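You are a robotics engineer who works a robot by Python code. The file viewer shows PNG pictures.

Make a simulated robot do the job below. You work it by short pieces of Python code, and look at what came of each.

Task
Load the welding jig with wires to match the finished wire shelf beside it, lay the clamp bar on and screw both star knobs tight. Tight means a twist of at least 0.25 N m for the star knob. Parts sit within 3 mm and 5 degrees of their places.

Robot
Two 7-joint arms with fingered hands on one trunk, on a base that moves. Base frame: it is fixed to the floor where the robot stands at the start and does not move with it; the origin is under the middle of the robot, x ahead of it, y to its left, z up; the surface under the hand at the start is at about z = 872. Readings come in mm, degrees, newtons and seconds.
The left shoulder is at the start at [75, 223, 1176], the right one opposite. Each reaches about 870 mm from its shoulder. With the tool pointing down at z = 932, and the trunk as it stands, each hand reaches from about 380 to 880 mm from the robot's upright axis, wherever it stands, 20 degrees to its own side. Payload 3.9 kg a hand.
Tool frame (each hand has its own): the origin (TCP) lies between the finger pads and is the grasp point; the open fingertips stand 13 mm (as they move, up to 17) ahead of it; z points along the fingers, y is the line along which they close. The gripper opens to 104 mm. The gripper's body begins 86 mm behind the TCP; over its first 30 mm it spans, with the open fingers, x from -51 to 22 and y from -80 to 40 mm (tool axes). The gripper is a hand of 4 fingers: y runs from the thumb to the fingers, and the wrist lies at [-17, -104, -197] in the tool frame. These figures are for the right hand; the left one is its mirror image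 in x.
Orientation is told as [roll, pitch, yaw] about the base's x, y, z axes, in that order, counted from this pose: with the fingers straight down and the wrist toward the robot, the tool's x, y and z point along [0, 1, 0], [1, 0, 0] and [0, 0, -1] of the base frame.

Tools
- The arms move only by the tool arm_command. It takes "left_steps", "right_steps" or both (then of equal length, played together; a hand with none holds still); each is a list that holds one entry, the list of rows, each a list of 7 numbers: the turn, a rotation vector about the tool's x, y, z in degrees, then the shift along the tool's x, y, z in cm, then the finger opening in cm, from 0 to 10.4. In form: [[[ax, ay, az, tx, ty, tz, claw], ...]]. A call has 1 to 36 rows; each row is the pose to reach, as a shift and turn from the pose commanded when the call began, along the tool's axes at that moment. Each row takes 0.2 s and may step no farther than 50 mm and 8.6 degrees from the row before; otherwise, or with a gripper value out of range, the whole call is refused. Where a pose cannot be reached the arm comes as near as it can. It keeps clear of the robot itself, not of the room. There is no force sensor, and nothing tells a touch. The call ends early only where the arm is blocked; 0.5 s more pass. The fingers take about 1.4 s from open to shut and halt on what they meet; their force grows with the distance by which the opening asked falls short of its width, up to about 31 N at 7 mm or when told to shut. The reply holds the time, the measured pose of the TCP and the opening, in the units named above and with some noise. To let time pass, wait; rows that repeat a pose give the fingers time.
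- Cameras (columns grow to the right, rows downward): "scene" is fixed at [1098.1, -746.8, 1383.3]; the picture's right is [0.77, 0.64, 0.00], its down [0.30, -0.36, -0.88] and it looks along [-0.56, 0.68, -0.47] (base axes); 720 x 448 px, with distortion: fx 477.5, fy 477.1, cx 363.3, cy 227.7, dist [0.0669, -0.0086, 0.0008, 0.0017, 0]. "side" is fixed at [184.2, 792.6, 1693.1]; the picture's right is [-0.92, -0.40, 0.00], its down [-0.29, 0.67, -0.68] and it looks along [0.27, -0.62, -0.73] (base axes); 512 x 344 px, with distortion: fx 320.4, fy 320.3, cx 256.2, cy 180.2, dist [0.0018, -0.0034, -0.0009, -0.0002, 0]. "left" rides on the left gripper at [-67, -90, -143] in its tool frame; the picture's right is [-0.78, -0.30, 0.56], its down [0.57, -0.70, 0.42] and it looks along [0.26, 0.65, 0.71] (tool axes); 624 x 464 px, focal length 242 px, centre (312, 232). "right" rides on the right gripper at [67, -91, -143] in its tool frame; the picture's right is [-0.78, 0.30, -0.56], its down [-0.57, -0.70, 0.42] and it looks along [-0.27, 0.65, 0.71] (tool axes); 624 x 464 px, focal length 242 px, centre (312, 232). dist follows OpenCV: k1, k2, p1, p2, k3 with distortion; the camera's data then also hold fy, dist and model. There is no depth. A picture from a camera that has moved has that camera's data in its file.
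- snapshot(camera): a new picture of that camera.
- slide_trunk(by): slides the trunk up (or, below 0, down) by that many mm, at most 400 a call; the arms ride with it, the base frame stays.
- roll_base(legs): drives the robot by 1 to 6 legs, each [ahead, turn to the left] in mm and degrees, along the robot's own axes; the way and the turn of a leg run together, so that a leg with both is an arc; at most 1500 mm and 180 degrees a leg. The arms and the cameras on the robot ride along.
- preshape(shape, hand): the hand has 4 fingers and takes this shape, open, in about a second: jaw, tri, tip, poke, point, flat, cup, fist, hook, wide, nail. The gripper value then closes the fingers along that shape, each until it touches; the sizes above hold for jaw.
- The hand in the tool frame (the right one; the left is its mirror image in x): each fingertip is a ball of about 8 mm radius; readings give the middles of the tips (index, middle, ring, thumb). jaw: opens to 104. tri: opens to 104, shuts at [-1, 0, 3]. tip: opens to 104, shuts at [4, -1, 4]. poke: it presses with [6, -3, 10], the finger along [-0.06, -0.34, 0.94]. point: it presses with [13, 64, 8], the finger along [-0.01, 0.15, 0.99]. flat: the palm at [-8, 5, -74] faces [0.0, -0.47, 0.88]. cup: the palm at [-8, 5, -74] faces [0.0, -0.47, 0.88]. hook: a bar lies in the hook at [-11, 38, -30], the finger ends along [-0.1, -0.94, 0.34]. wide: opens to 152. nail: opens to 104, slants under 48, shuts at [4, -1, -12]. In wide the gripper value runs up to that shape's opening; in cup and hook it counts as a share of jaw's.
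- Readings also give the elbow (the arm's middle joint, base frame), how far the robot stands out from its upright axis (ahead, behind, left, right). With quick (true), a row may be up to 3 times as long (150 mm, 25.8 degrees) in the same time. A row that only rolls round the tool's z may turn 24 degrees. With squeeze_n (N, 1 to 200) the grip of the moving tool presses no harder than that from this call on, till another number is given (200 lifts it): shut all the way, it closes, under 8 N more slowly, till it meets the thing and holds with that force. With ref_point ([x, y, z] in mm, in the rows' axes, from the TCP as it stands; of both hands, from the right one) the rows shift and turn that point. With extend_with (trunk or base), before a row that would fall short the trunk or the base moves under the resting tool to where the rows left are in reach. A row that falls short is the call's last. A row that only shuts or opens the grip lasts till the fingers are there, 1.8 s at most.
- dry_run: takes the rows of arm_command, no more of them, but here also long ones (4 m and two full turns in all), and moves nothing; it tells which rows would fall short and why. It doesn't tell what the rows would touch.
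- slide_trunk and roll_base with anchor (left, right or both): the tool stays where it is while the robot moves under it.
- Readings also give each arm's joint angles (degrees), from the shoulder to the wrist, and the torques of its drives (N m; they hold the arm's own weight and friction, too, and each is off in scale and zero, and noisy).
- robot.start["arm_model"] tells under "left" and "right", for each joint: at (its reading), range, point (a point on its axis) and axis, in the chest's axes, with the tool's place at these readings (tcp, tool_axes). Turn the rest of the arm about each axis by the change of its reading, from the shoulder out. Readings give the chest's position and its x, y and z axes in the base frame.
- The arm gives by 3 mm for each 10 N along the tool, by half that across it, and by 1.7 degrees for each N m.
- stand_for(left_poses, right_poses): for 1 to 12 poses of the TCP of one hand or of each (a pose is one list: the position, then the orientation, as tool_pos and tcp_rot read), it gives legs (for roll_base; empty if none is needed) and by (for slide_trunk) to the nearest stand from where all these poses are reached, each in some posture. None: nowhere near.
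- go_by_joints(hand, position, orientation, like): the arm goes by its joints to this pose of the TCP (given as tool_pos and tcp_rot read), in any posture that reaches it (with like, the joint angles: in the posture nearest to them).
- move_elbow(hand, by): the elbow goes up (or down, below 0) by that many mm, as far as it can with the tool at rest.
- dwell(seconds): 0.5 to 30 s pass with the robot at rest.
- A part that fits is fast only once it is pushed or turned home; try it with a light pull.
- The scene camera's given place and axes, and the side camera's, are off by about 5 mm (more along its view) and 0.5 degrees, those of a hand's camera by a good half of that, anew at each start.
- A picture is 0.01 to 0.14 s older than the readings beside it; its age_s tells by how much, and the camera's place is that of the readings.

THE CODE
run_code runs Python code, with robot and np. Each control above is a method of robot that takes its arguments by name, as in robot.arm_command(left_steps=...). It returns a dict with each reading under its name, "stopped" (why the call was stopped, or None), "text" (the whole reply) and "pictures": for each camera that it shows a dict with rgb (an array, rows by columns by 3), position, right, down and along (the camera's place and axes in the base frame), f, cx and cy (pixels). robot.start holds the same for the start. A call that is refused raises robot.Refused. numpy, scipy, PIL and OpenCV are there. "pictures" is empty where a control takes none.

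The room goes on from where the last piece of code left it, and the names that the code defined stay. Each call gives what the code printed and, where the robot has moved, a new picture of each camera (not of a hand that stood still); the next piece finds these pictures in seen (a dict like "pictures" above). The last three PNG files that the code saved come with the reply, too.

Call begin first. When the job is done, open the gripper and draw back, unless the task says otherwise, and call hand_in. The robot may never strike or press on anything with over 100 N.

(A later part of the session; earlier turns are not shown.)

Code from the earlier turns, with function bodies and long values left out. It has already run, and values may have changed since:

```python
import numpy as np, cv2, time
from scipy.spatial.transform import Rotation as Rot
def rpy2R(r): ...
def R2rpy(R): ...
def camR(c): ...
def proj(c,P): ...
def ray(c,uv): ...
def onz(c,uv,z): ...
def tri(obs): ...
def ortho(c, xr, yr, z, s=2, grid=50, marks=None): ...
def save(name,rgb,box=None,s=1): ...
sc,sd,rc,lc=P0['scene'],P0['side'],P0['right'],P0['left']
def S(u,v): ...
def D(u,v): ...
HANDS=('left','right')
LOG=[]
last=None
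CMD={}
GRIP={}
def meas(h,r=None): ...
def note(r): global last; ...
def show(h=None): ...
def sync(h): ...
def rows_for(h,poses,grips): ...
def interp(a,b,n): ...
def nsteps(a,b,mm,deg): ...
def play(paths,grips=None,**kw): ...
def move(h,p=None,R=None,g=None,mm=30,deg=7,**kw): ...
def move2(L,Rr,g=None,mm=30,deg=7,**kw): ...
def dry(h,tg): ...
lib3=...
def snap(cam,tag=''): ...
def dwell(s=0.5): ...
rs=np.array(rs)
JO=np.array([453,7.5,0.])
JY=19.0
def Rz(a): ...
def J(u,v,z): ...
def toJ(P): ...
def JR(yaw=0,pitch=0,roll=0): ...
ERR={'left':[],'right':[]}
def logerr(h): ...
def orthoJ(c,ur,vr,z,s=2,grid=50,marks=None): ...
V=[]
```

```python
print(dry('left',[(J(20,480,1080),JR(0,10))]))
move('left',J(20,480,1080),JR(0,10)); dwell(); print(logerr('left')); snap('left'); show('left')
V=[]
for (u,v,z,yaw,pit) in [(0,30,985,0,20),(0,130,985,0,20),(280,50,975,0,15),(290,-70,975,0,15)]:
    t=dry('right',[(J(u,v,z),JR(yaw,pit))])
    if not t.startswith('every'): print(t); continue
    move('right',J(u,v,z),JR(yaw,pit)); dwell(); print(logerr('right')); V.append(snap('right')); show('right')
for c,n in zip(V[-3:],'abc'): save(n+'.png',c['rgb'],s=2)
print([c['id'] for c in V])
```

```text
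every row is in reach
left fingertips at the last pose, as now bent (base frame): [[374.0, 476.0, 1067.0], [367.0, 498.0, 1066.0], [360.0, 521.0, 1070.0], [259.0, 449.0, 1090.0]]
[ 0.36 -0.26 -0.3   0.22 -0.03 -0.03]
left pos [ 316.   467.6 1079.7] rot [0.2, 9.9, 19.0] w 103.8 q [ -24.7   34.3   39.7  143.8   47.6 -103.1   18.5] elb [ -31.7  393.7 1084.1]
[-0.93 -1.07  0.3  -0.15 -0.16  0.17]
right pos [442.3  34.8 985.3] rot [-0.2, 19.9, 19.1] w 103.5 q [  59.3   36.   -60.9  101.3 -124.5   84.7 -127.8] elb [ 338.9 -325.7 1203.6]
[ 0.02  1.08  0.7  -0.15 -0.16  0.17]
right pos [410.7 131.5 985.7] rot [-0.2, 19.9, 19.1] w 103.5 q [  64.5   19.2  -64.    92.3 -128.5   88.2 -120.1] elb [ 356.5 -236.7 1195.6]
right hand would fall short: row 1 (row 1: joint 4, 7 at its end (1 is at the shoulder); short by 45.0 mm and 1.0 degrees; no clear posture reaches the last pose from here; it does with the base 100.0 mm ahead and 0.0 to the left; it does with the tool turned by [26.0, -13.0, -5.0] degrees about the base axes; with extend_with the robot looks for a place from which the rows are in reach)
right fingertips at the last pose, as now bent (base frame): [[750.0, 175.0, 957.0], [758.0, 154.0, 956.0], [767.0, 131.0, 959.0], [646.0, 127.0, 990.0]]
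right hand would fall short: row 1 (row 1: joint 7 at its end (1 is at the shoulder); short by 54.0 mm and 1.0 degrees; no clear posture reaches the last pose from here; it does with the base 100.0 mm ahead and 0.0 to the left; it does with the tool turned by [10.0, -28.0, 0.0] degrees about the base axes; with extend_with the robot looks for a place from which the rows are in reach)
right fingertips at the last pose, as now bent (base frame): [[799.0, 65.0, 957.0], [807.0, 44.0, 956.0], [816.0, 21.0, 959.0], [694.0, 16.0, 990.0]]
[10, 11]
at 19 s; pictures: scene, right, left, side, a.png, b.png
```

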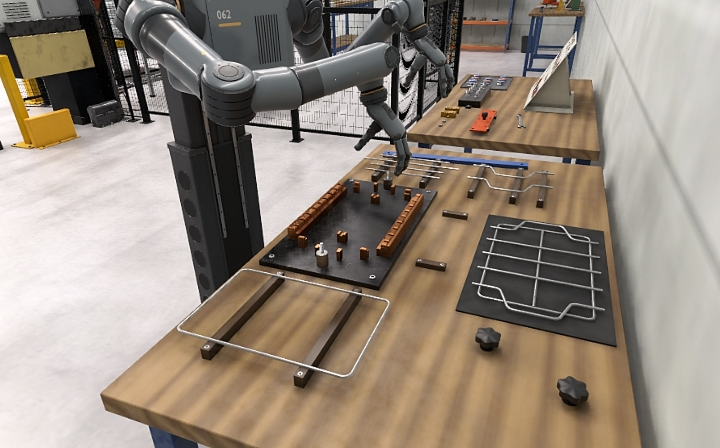

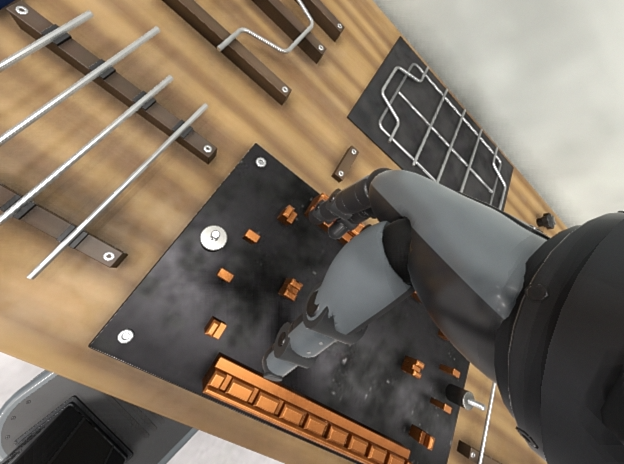

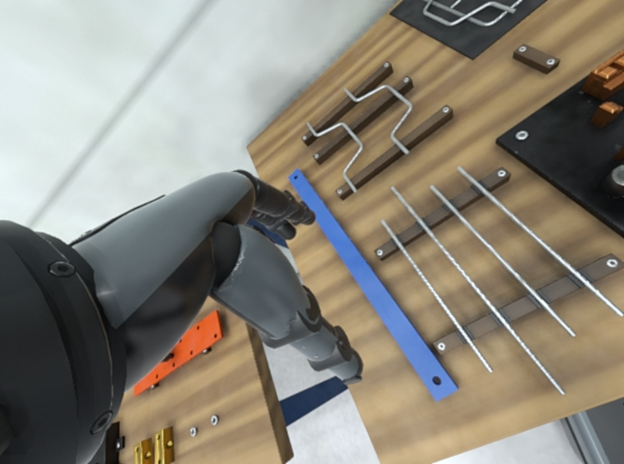

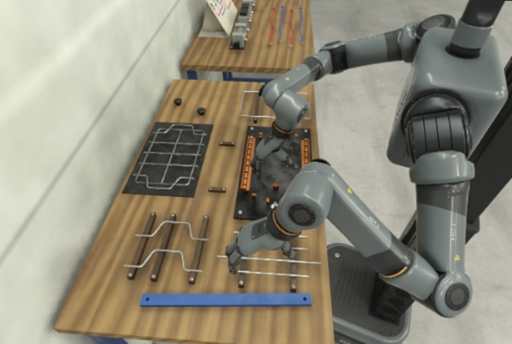

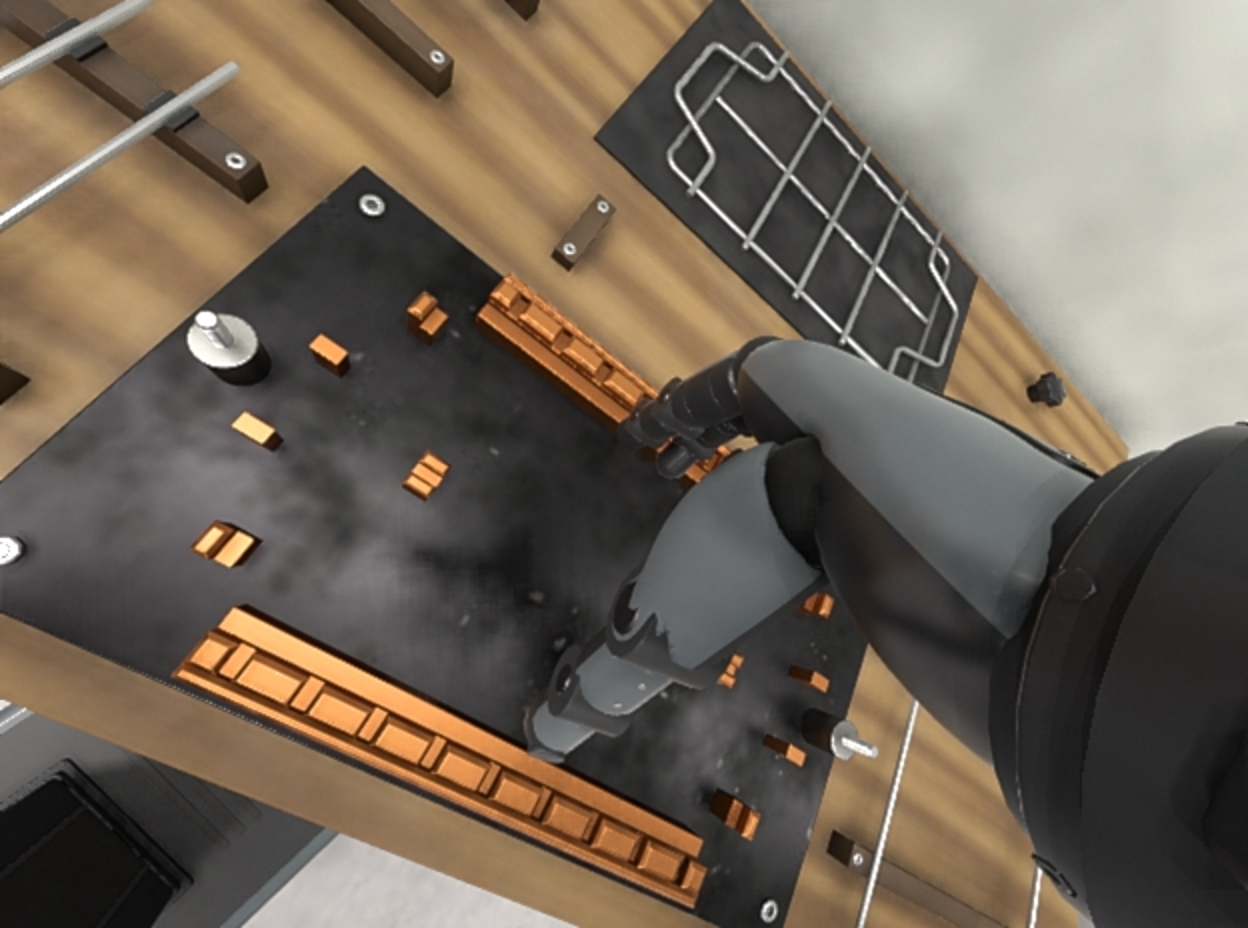

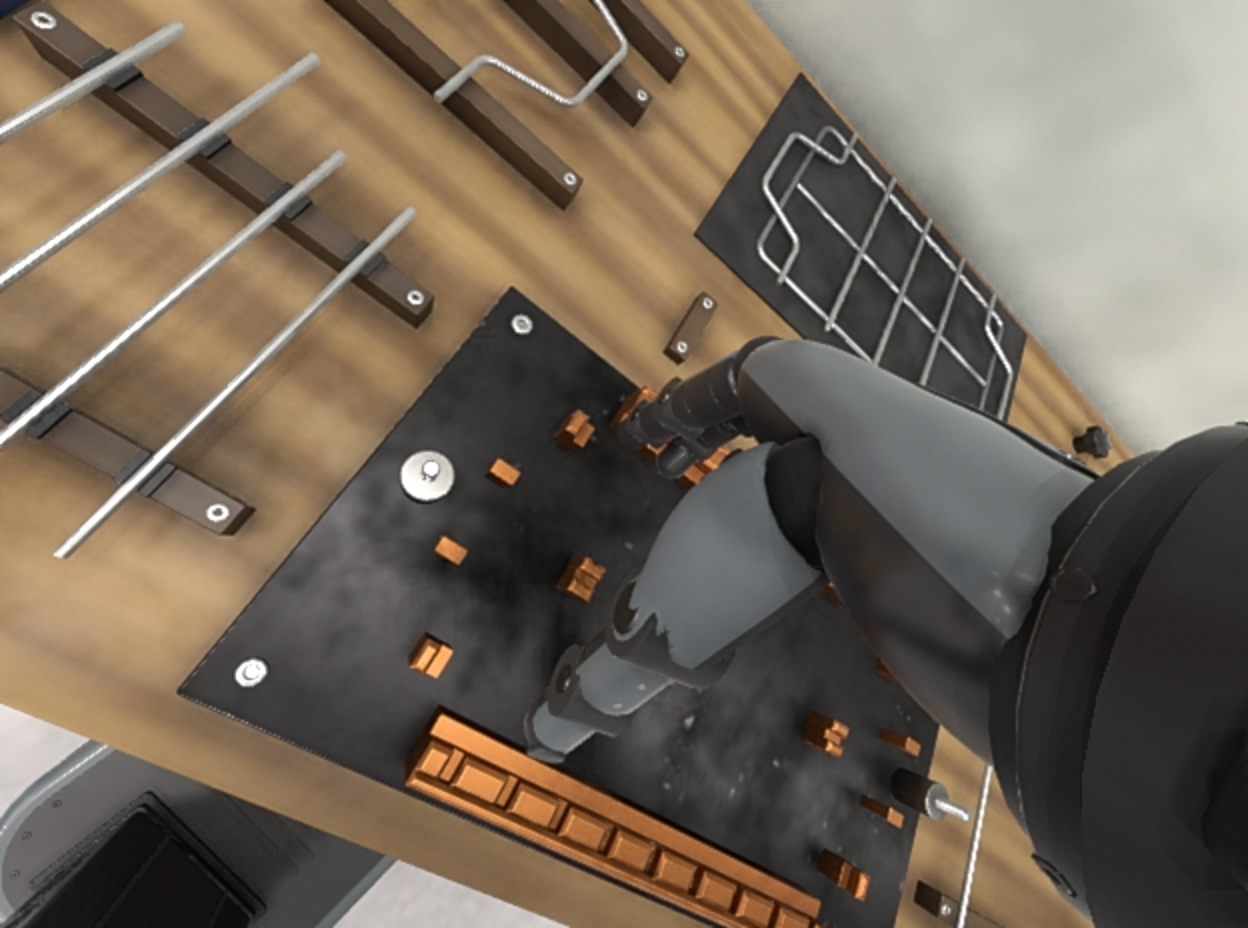

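```python
V=[]
for (u,v,z,yaw,pit) in [(250,110,975,0,0),(260,0,955,0,0),(260,-100,955,10,0),(200,-200,955,20,0)]:
    t=dry('right',[(J(u,v,z),JR(yaw,pit))])
    if not t.startswith('every'): print(t); continue
    move('right',J(u,v,z),JR(yaw,pit)); dwell(); print(logerr('right')); V.append(snap('right')); show('right')
for c,n in zip(V[-3:],'abc'): save(n+'.png',c['rgb'],s=2)
print([c['id'] for c in V])
```

```text
[-0.27  0.3  -1.   -0.28 -0.1   0.3 ]
right pos [653.3 193.2 974. ] rot [-0.3, 0.0, 19.3] w 103.8 q [  76.9    0.1  -60.8   36.  -133.8   53.6 -143.8] elb [ 354.1 -126.  1231.2]
[-0.33 -1.35  1.5  -0.28 -0.1   0.3 ]
right pos [698.5  90.8 956.5] rot [-0.3, 0.0, 19.3] w 103.8 q [  71.2   12.5  -60.6   41.1 -128.    49.4 -153.4] elb [ 366.4 -195.3 1219.4]
right hand would fall short: row 1 (row 1: joint 7 at its end (1 is at the shoulder); short by 26.0 mm and 3.0 degrees; another posture of the arm reaches the last pose; with extend_with the robot looks for a place from which the rows are in reach)
right fingertips at the last pose, as now bent (base frame): [[777.0, 36.0, 952.0], [789.0, 17.0, 951.0], [800.0, -4.0, 955.0], [678.0, -32.0, 954.0]]
right hand would fall short: row 1 (row 1: joint 7 at its end (1 is at the shoulder); short by 100.0 mm and 10.0 degrees; another posture of the arm reaches the last pose; with extend_with the robot looks for a place from which the rows are in reach)
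right fingertips at the last pose, as now bent (base frame): [[745.0, -70.0, 952.0], [760.0, -88.0, 951.0], [775.0, -106.0, 955.0], [660.0, -155.0, 954.0]]
[12, 13]
at 23 s; pictures: scene, right, side, a.png, b.png
```

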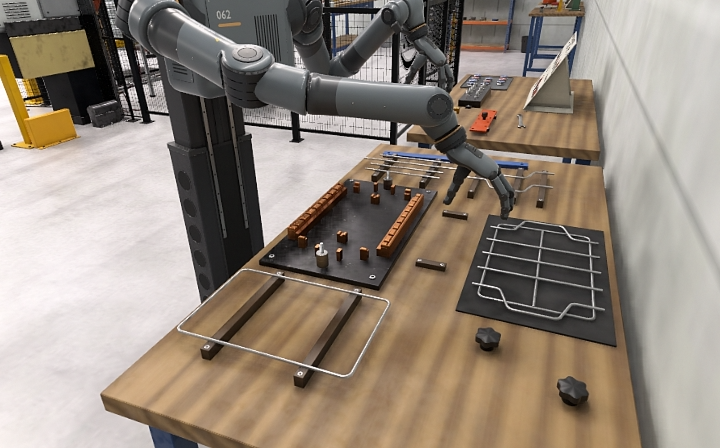

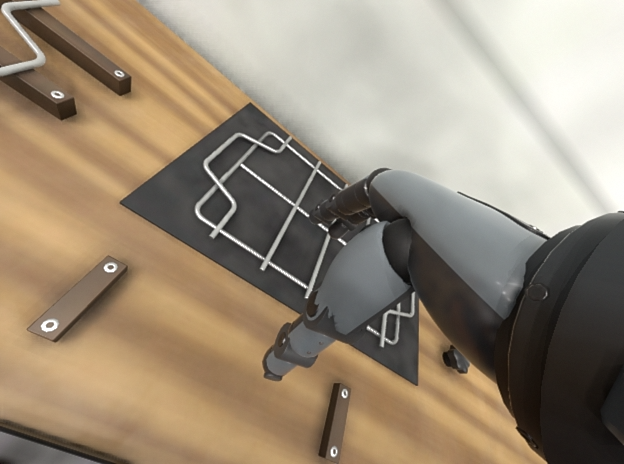

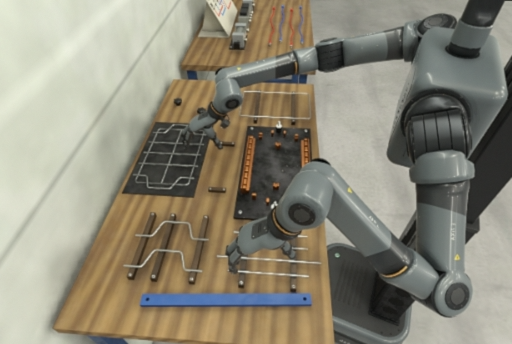

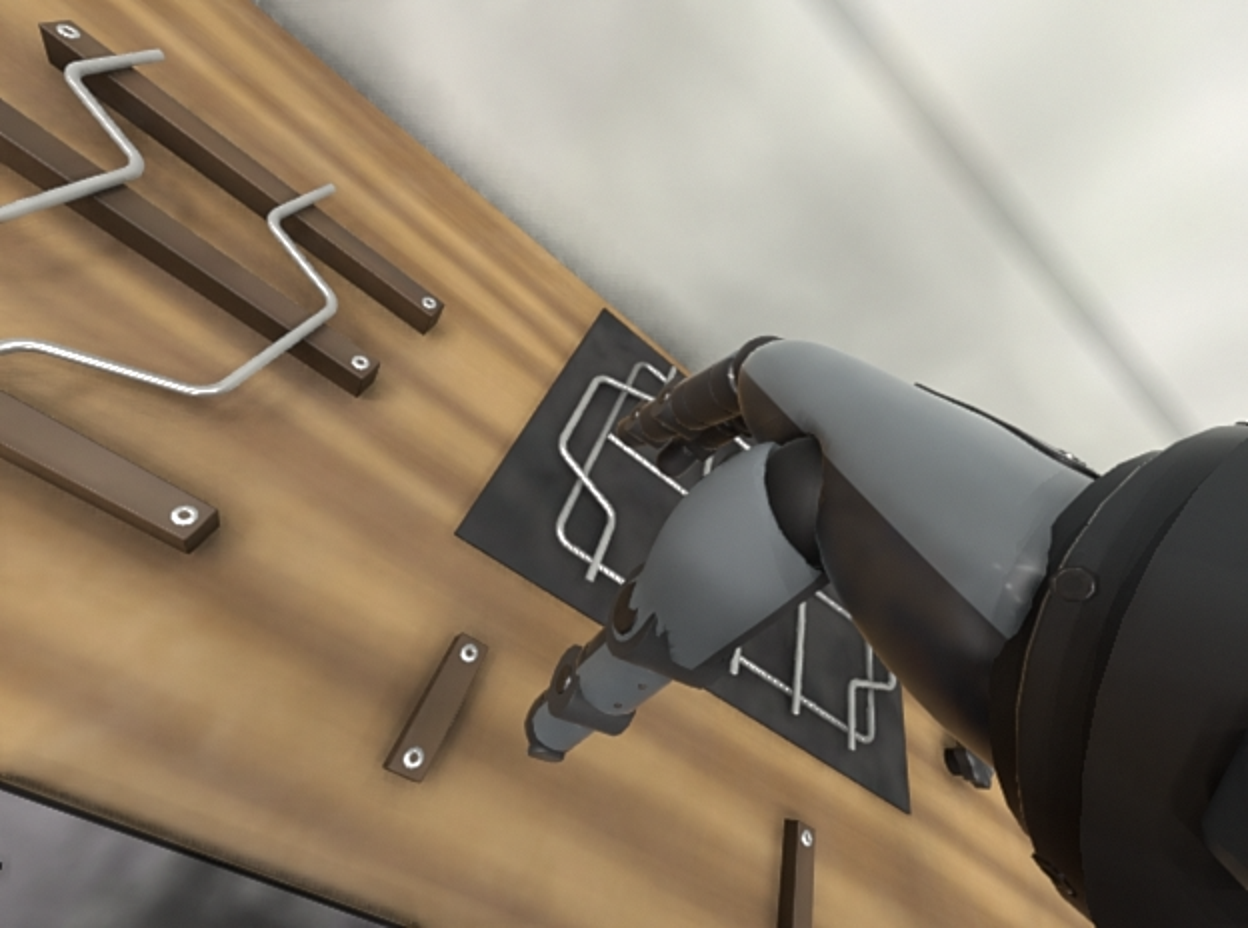

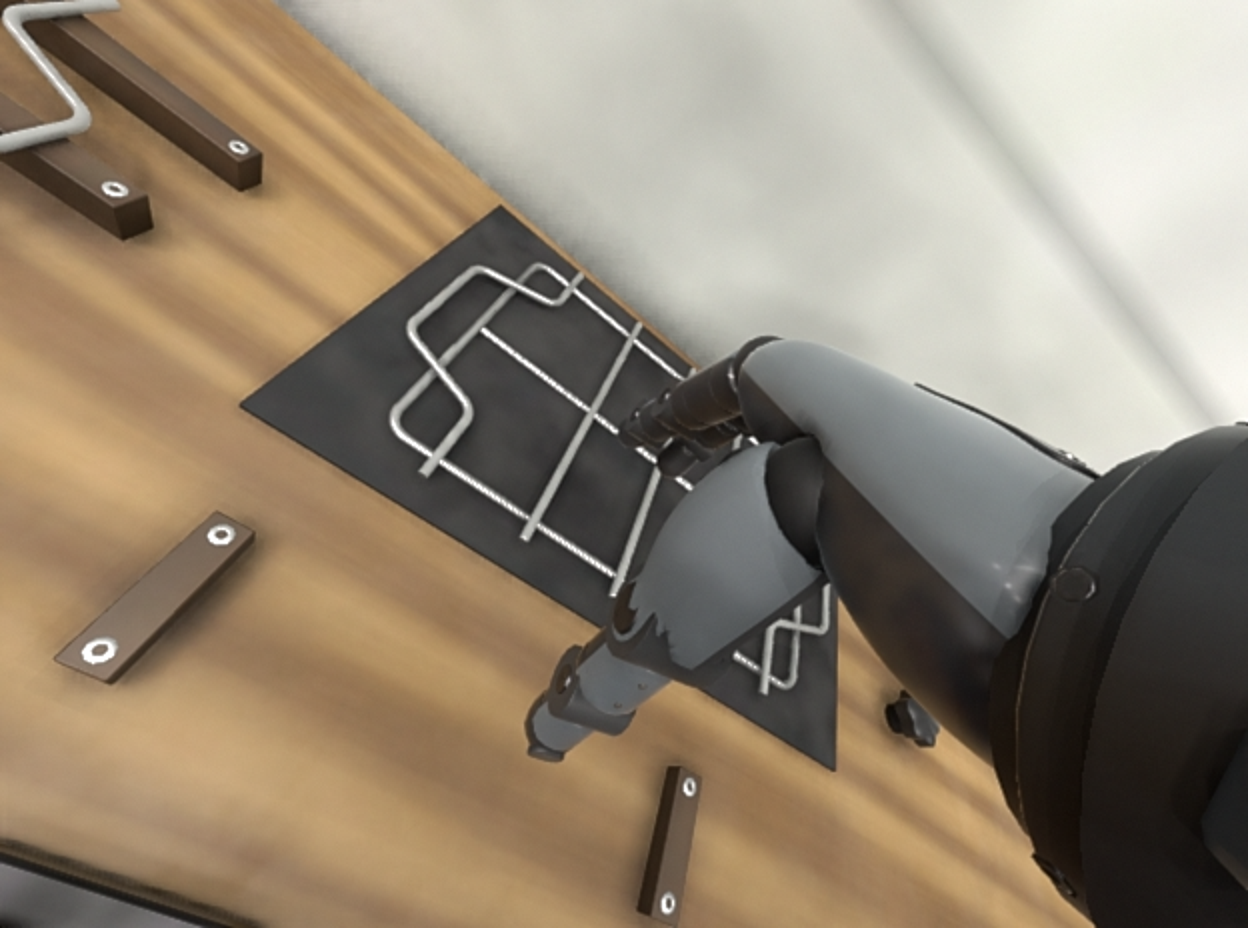

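```python
lib4=r'''
from scipy.optimize import least_squares
AM=robot.start['arm_model']
def fk(h,q,pts=False):
    m=AM[h]; R=np.eye(3); t=np.zeros(3); P=[]
    for i in range(7):
        a=np.array(m['axis'][i]); a=a/np.linalg.norm(a); p=np.array(m['point'][i])
        P.append(R@p+t)
        Ri=Rot.from_rotvec(a*np.radians(q[i]-m['at'][i])).as_matrix()
        t=R@(p-Ri@p)+t; R=R@Ri
    out=(R@np.array(m['tcp'])+t, R@np.array(m['tool_axes']).T)
    return out+(np.array(P),) if pts else out
def chest(): return np.array(last['chest position'],float), np.array(last['chest axes'],float).T
def ik(h,p,R,q0,ch=None,w=0.02,margin=4):
    cp,cR=ch or chest(); pl=cR.T@(p-cp); Rl=cR.T@R
    rg=np.array(AM[h]['range']); lo,hi=rg[:,0]+margin,rg[:,1]-margin
    def f(q):
        a,b=fk(h,q); return np.r_[a-pl,4*Rot.from_matrix(b@Rl.T).as_rotvec(degrees=True),w*(q-q0)]
    s=least_squares(f,np.clip(q0,lo+.1,hi-.1),bounds=(lo,hi))
    return s.x,np.linalg.norm(s.fun[:6]),cp+cR@fk(h,s.x,True)[2][3]
def qnow(h): return np.array(last[h+'_joint angles'])
'''
open('lib4.py','w').write(lib4); exec(lib4)
for h in HANDS:
    a,b=fk(h,qnow(h)); cp,cR=chest(); print(cp+cR@a,R2rpy(cR@b),meas(h)[0])
move('right',J(80,-100,1080),JR(0,0)); show('right')
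q,e,el=ik('right',J(80,-150,1080),JR(0,0),np.array([20,45,0,110,30,-90,25.])); print(q,e,el)
note(robot.go_by_joints(hand='right',position=list(J(80,-150,1080)),orientation=[0,0,JY],like=list(q))); show('right')
CMD['right']=(J(80,-150,1080),JR(0,0)); print(logerr('right')); print(last['text'])
```

```text
[ 315.01  468.08 1080.97] [ 0.17  9.9  18.94] [ 316.8  467.4 1080.4]
[698.15  91.75 956.6 ] [-0.09  0.02 19.15] [698.5  90.8 956.5]
right pos [ 562.1  -62.8 1080.8] rot [-0.2, -0.1, 19.3] w 103.8 q [  61.5   58.   -53.4  105.  -120.6   67.7 -139.4] elb [ 302.8 -412.6 1264.3]
[ 30.01  28.22 -25.47 116.97  28.01 -91.39  27.04] 0.003141424972626966 [ 247.01 -332.77 1087.18]
right pos [ 576.5 -109.6 1078.7] rot [-0.1, 0.2, 19.2] w 103.8 q [ 30.9  31.1 -26.8 117.4  30.2 -90.3  28.7] elb [ 246.9 -342.7 1094.6]
[-0.98 -1.32 -1.3  -0.16  0.16  0.2 ]
clock: 30.6
left_tool_pos: [316.0, 466.4, 1079.8]
left_tcp_rot: [0.2, 9.9, 19.0]
left_gripper_width: 103.8
left_shape: jaw
left_fingertips: [[-12.4, 58.9, 3.1], [11.1, 59.8, 3.8], [35.2, 59.7, 0.2], [0.0, -59.9, 0.5]]
left_joint angles: [-25.1, 34.6, 39.8, 143.9, 48.0, -102.7, 18.8]
left_joint torques: [1.43, 8.51, 5.15, 3.58, -0.77, 0.68, -0.07]
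left_elbow: [-34.7, 397.7, 1086.7]
right_tool_pos: [576.5, -109.6, 1078.7]
right_tcp_rot: [-0.1, 0.2, 19.2]
right_gripper_width: 103.8
right_shape: jaw
right_fingertips: [[11.5, 59.6, 3.4], [-9.9, 59.5, 3.7], [-35.2, 60.2, -0.8], [0.3, -59.2, 1.1]]
right_joint angles: [30.9, 31.1, -26.8, 117.4, 30.2, -90.3, 28.7]
right_joint torques: [8.74, 1.38, 7.42, 6.99, -0.97, 0.81, 0.03]
right_elbow: [246.9, -342.7, 1094.6]
trunk travel left (down, up): [-748.0, 192.0]
robot x, y, heading: [2.0, 2.2, 0.2]
stands out: [658.0, 235.0, 534.0, 419.0]
chest position: [0.7, -0.1, 1295.6]
chest axes: [[1.0, 0.0, 0.0], [0.0, 1.0, -0.0001], [0.0, 0.0001, 1.0]]
at 31 s; pictures: scene, right, side
```

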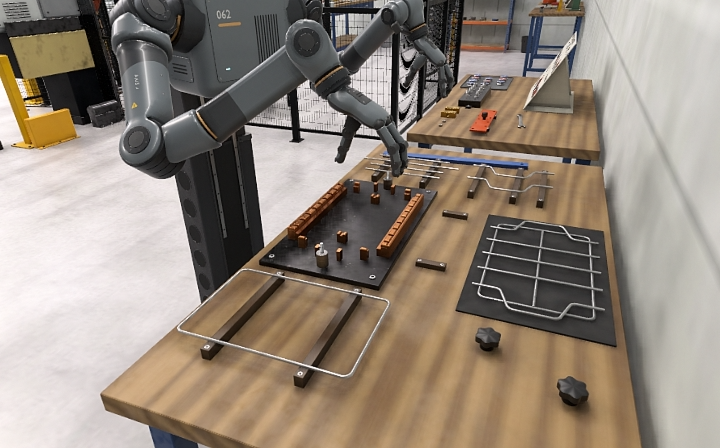

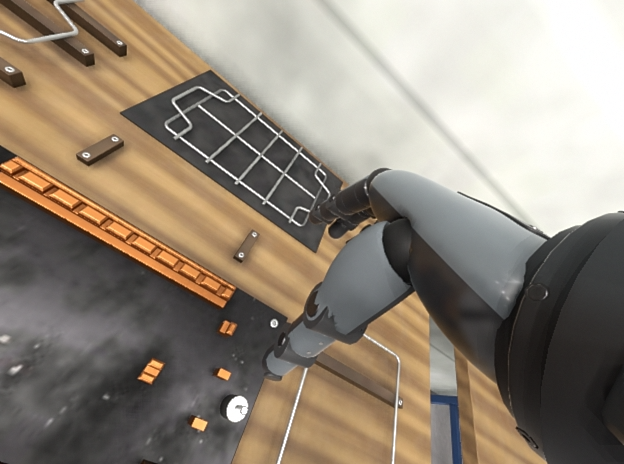

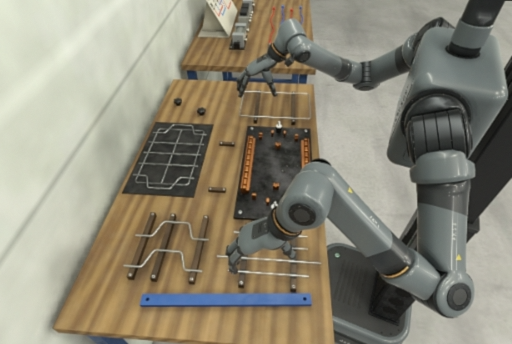

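```python
def survey(h,L):
    V=[]
    for (u,v,z,yaw,pit) in L:
        t=dry(h,[(J(u,v,z),JR(yaw,pit))])
        if not t.startswith('every'): print('skip',(u,v,z,yaw,pit),t[:150]); continue
        move(h,J(u,v,z),JR(yaw,pit)); dwell(); e=logerr(h); V.append(snap(h)); print(V[-1]['id'],e,qnow(h),np.array(last[h+'_elbow']))
    return V
V=survey('right',[(290,-60,965,0,5),(300,-90,965,35,5),(260,-230,975,40,0),(100,-330,985,-30,0),(0,-400,985,0,10),(0,-330,985,60,10),(-20,-150,985,90,10),(0,0,985,70,10),(0,-100,985,-30,10)])
for c,n in zip([V[0],V[1],V[4]],'abc'): save(n+'.png',c['rgb'],s=2)
```

```text
14 [ 1.17  0.42 -0.9   0.22 -0.03  0.08] [ 70.3  -0.3 -46.2  29.9  39.8 -53.9  22.4] [ 350.3 -139.3 1208. ]
skip (300, -90, 965, 35, 5) right hand would fall short: row 1 (row 1: the arm is stretched; short by 20.0 mm and 22.0 degrees; no clear posture reaches the last pose from here; 
skip (260, -230, 975, 40, 0) right hand would fall short: row 1 (row 1: the arm is stretched; short by 36.0 mm and 8.0 degrees; the last pose is in reach with the trunk moved by -
15 [-0.09  0.66 -1.9   0.28 -0.16  0.1 ] [ 27.7  41.8 -28.3  96.6  24.  -73.5  46.7] [ 230.2 -392.8 1112.1]
16 [-0.23  1.51 -1.5   0.12  0.25 -0.04] [ 19.2  58.3 -16.8  99.5  60.1 -71.5   4.1] [ 175.2 -457.6 1155.4]
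17 [-0.34  0.32 -0.2   0.06 -0.21  0.03] [ 29.4  55.9 -22.   94.4  84.3 -84.5 -53. ] [ 217.6 -442.9 1168. ]
18 [-0.72  0.34 -1.1  -0.09 -0.03 -0.1 ] [ 32.6  47.7 -33.6 112.4  82.9 -90.3 -55.2] [ 241.6 -411.9 1142.8]
19 [ 0.4  -1.   -0.8   0.2   0.19  0.17] [ 37.   32.8 -46.2 116.   62.5 -83.6 -19.7] [ 269.  -339.1 1111.6]
20 [-0.76  0.15  0.4   0.02  0.1  -0.1 ] [  21.6   27.9  -42.4  122.1   12.2 -103.4   64.8] [ 201.  -330.5 1057.4]
at 51 s; pictures: scene, right, side, a.png, b.png, c.png
```

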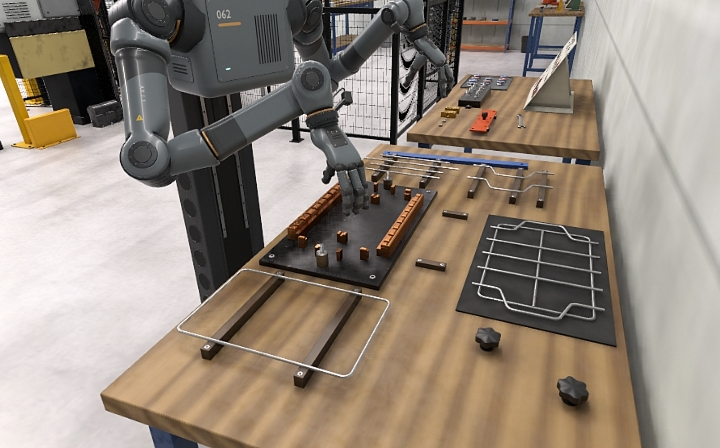

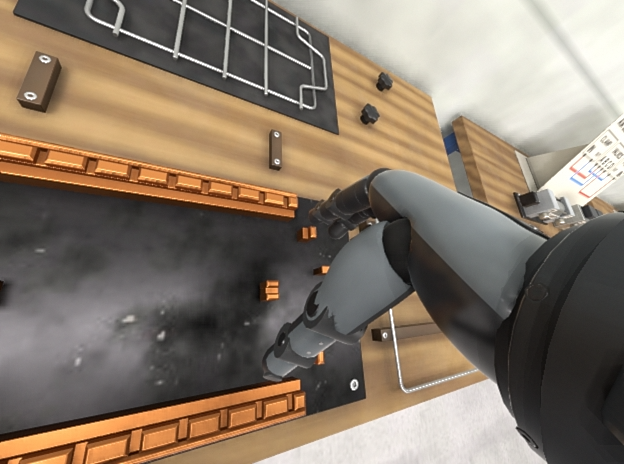

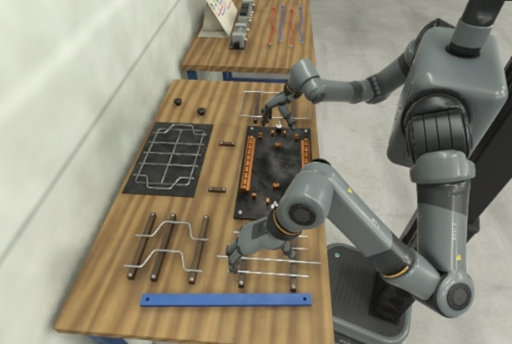

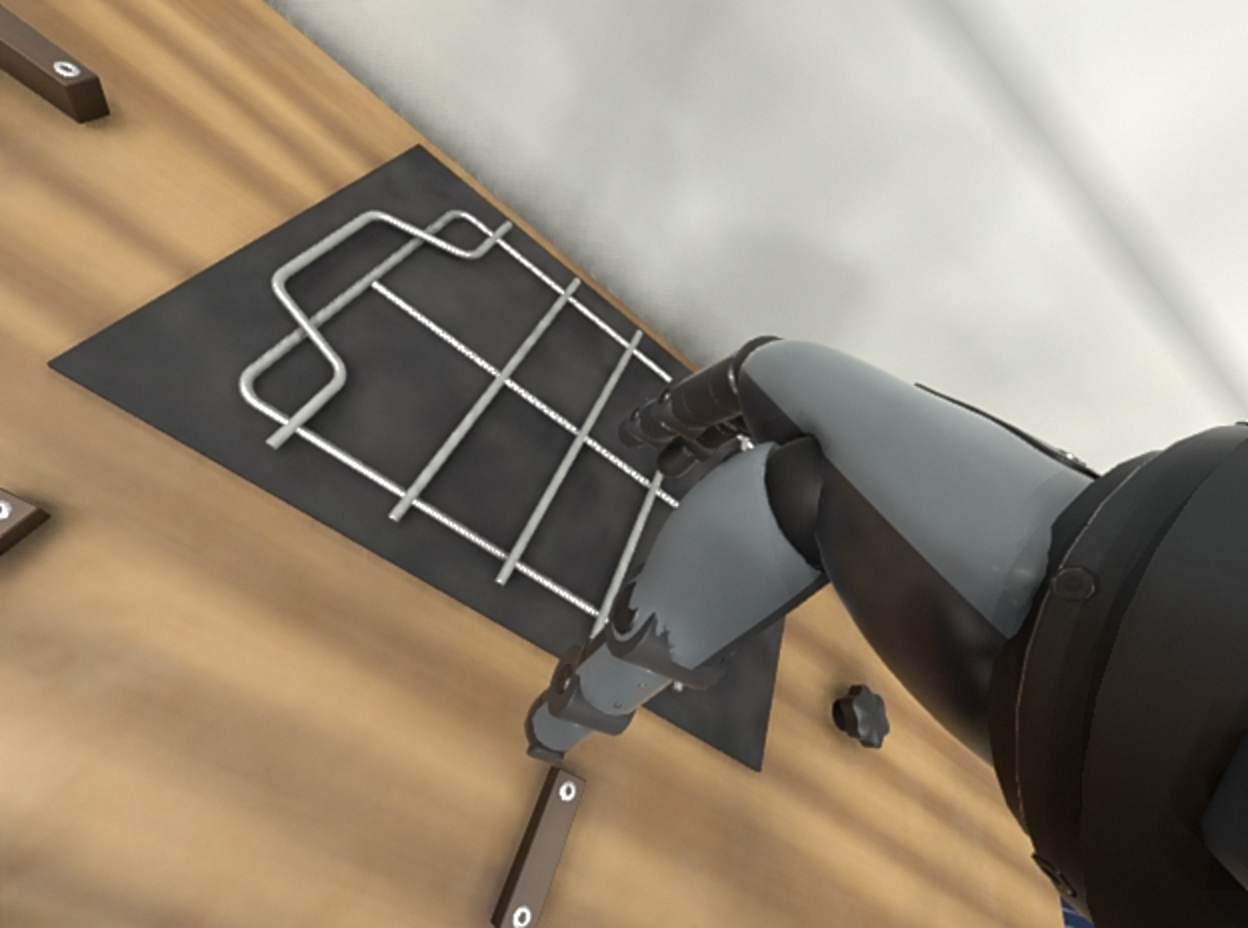

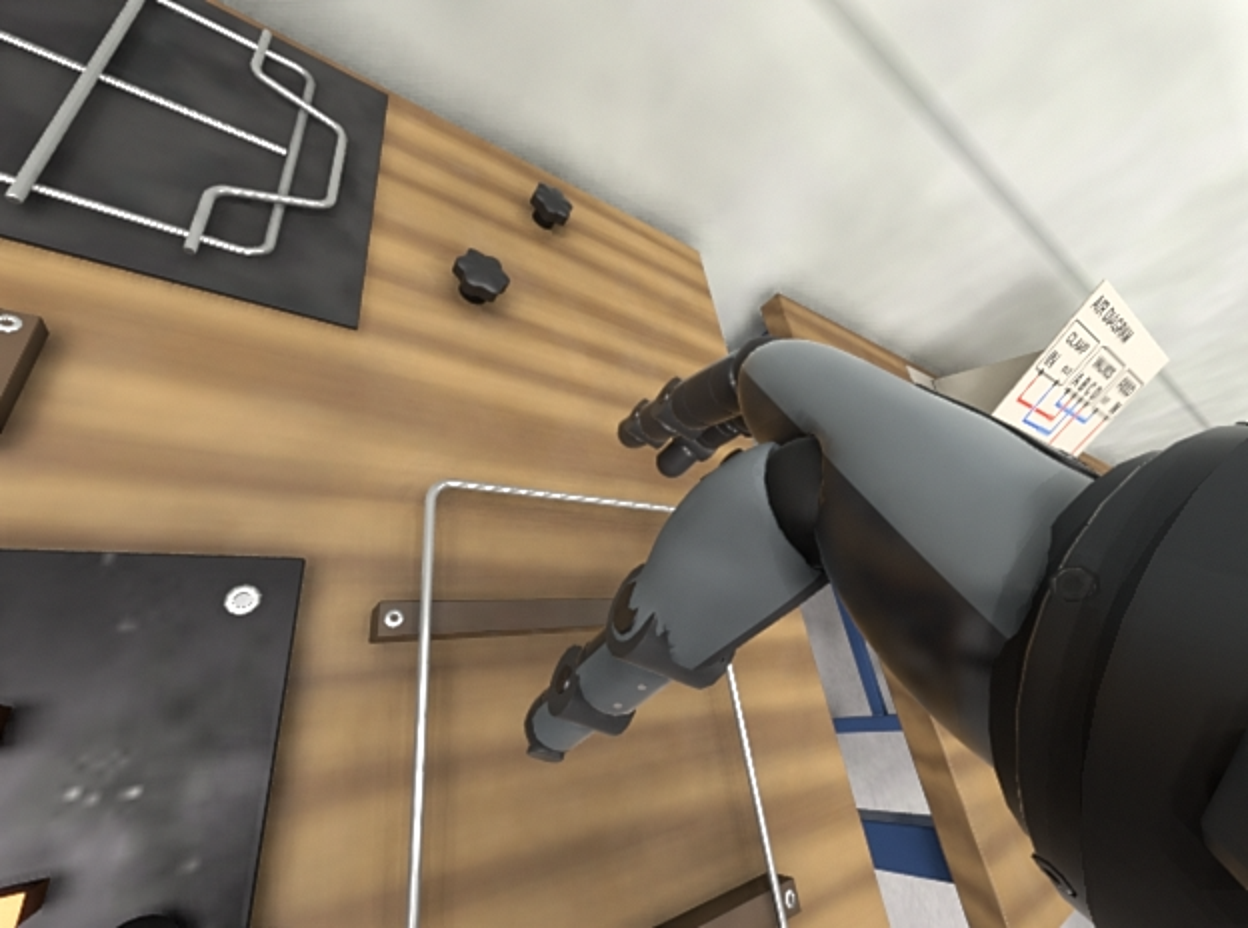

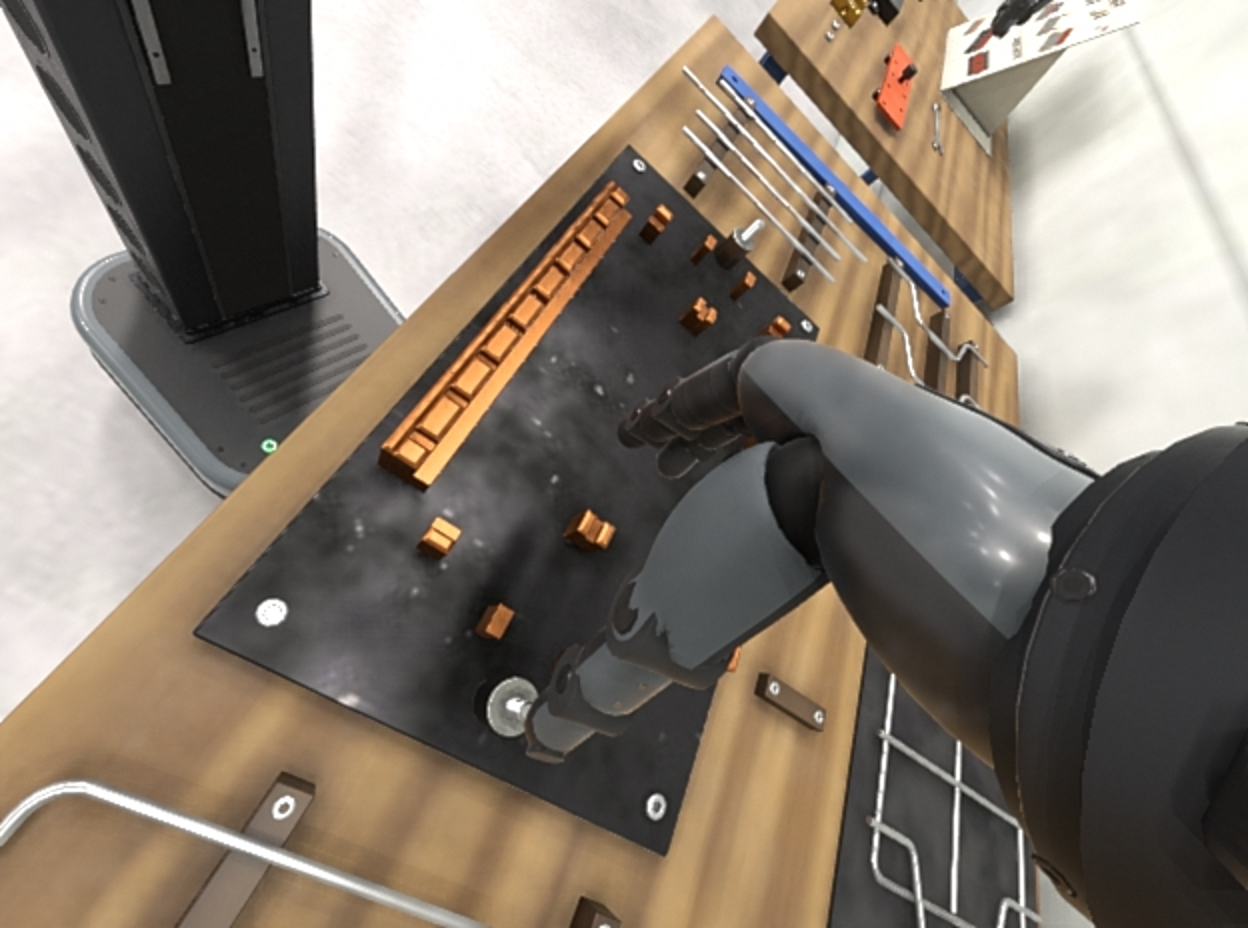

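```python
move('right',J(0,-350,1030),JR(0,10)); dwell(); logerr('right'); snap('right')
V=survey('left',[(30,480,1000,0,0),(60,400,985,0,10),(230,480,975,0,10),(250,420,975,-50,10),(60,380,985,-90,10),(0,230,985,-90,10),(0,150,985,-45,10),(0,200,985,0,10),(30,60,985,0,10),(60,250,985,30,0)])
for c,n in zip([V[1],V[2],V[5]],'abc'): save(n+'.png',c['rgb'],s=2)
```

```text
22 [ 0.11 -0.92  0.4  -0.    0.32 -0.2 ] [-32.7  20.1  29.6 141.8  31.7 -80.1   9. ] [ -75.4  329.1 1060.8]
23 [ 0.8   0.76  0.7  -0.13  0.06  0.02] [-19.3  26.7  14.1 136.6  23.8 -93.6  22.4] [  -2.4  357.5 1045.6]
24 [-3.2   1.97  1.9  -0.03  0.09 -0.1 ] [  6.2  39.7  16.2  96.3  33.3 -84.6  11.3] [ 129.6  413.9 1084.8]
25 [ 0.16 -0.21  1.4   0.07  0.31  0.32] [ 16.4  45.8   8.8  85.5  58.4 -86.4 -33.6] [ 174.4  427.6 1114. ]
26 [ 0.48 -0.03  0.6  -0.    0.    0.  ] [-12.5  46.7  17.6 123.6  77.3 -97.8 -53.8] [  39.5  441.5 1105. ]
27 [ 0.38 -0.37  0.9   0.   -0.   -0.  ] [ -7.4  42.7  -4.5 139.5  62.7 -93.3 -31.1] [  60.7  418.2 1081.3]
28 [ 0.24 -0.03  0.9  -0.   -0.   -0.2 ] [ -1.7  32.4 -25.9 140.7  23.1 -93.9  18.5] [  85.9  367.3 1043.3]
29 [ 0.01  0.5   1.9   0.13 -0.06  0.08] [  -8.6   25.   -27.5  141.9   -3.2 -104.9   50.5] [  51.5  333.4 1026.2]
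30 [-0.33  2.5   0.4   0.13 -0.06  0.08] [  12.9   11.4  -39.   120.3   -7.4 -109.6   59. ] [ 163.6  259.4 1020.4]
31 [ 0.66  0.89 -0.2  -0.09  0.21  0.3 ] [  -5.3   22.6  -24.4  132.1  -18.4 -107.6   69.7] [  69.   322.6 1022.3]
at 76 s; pictures: scene, right, left, side, a.png, b.png, c.png
```

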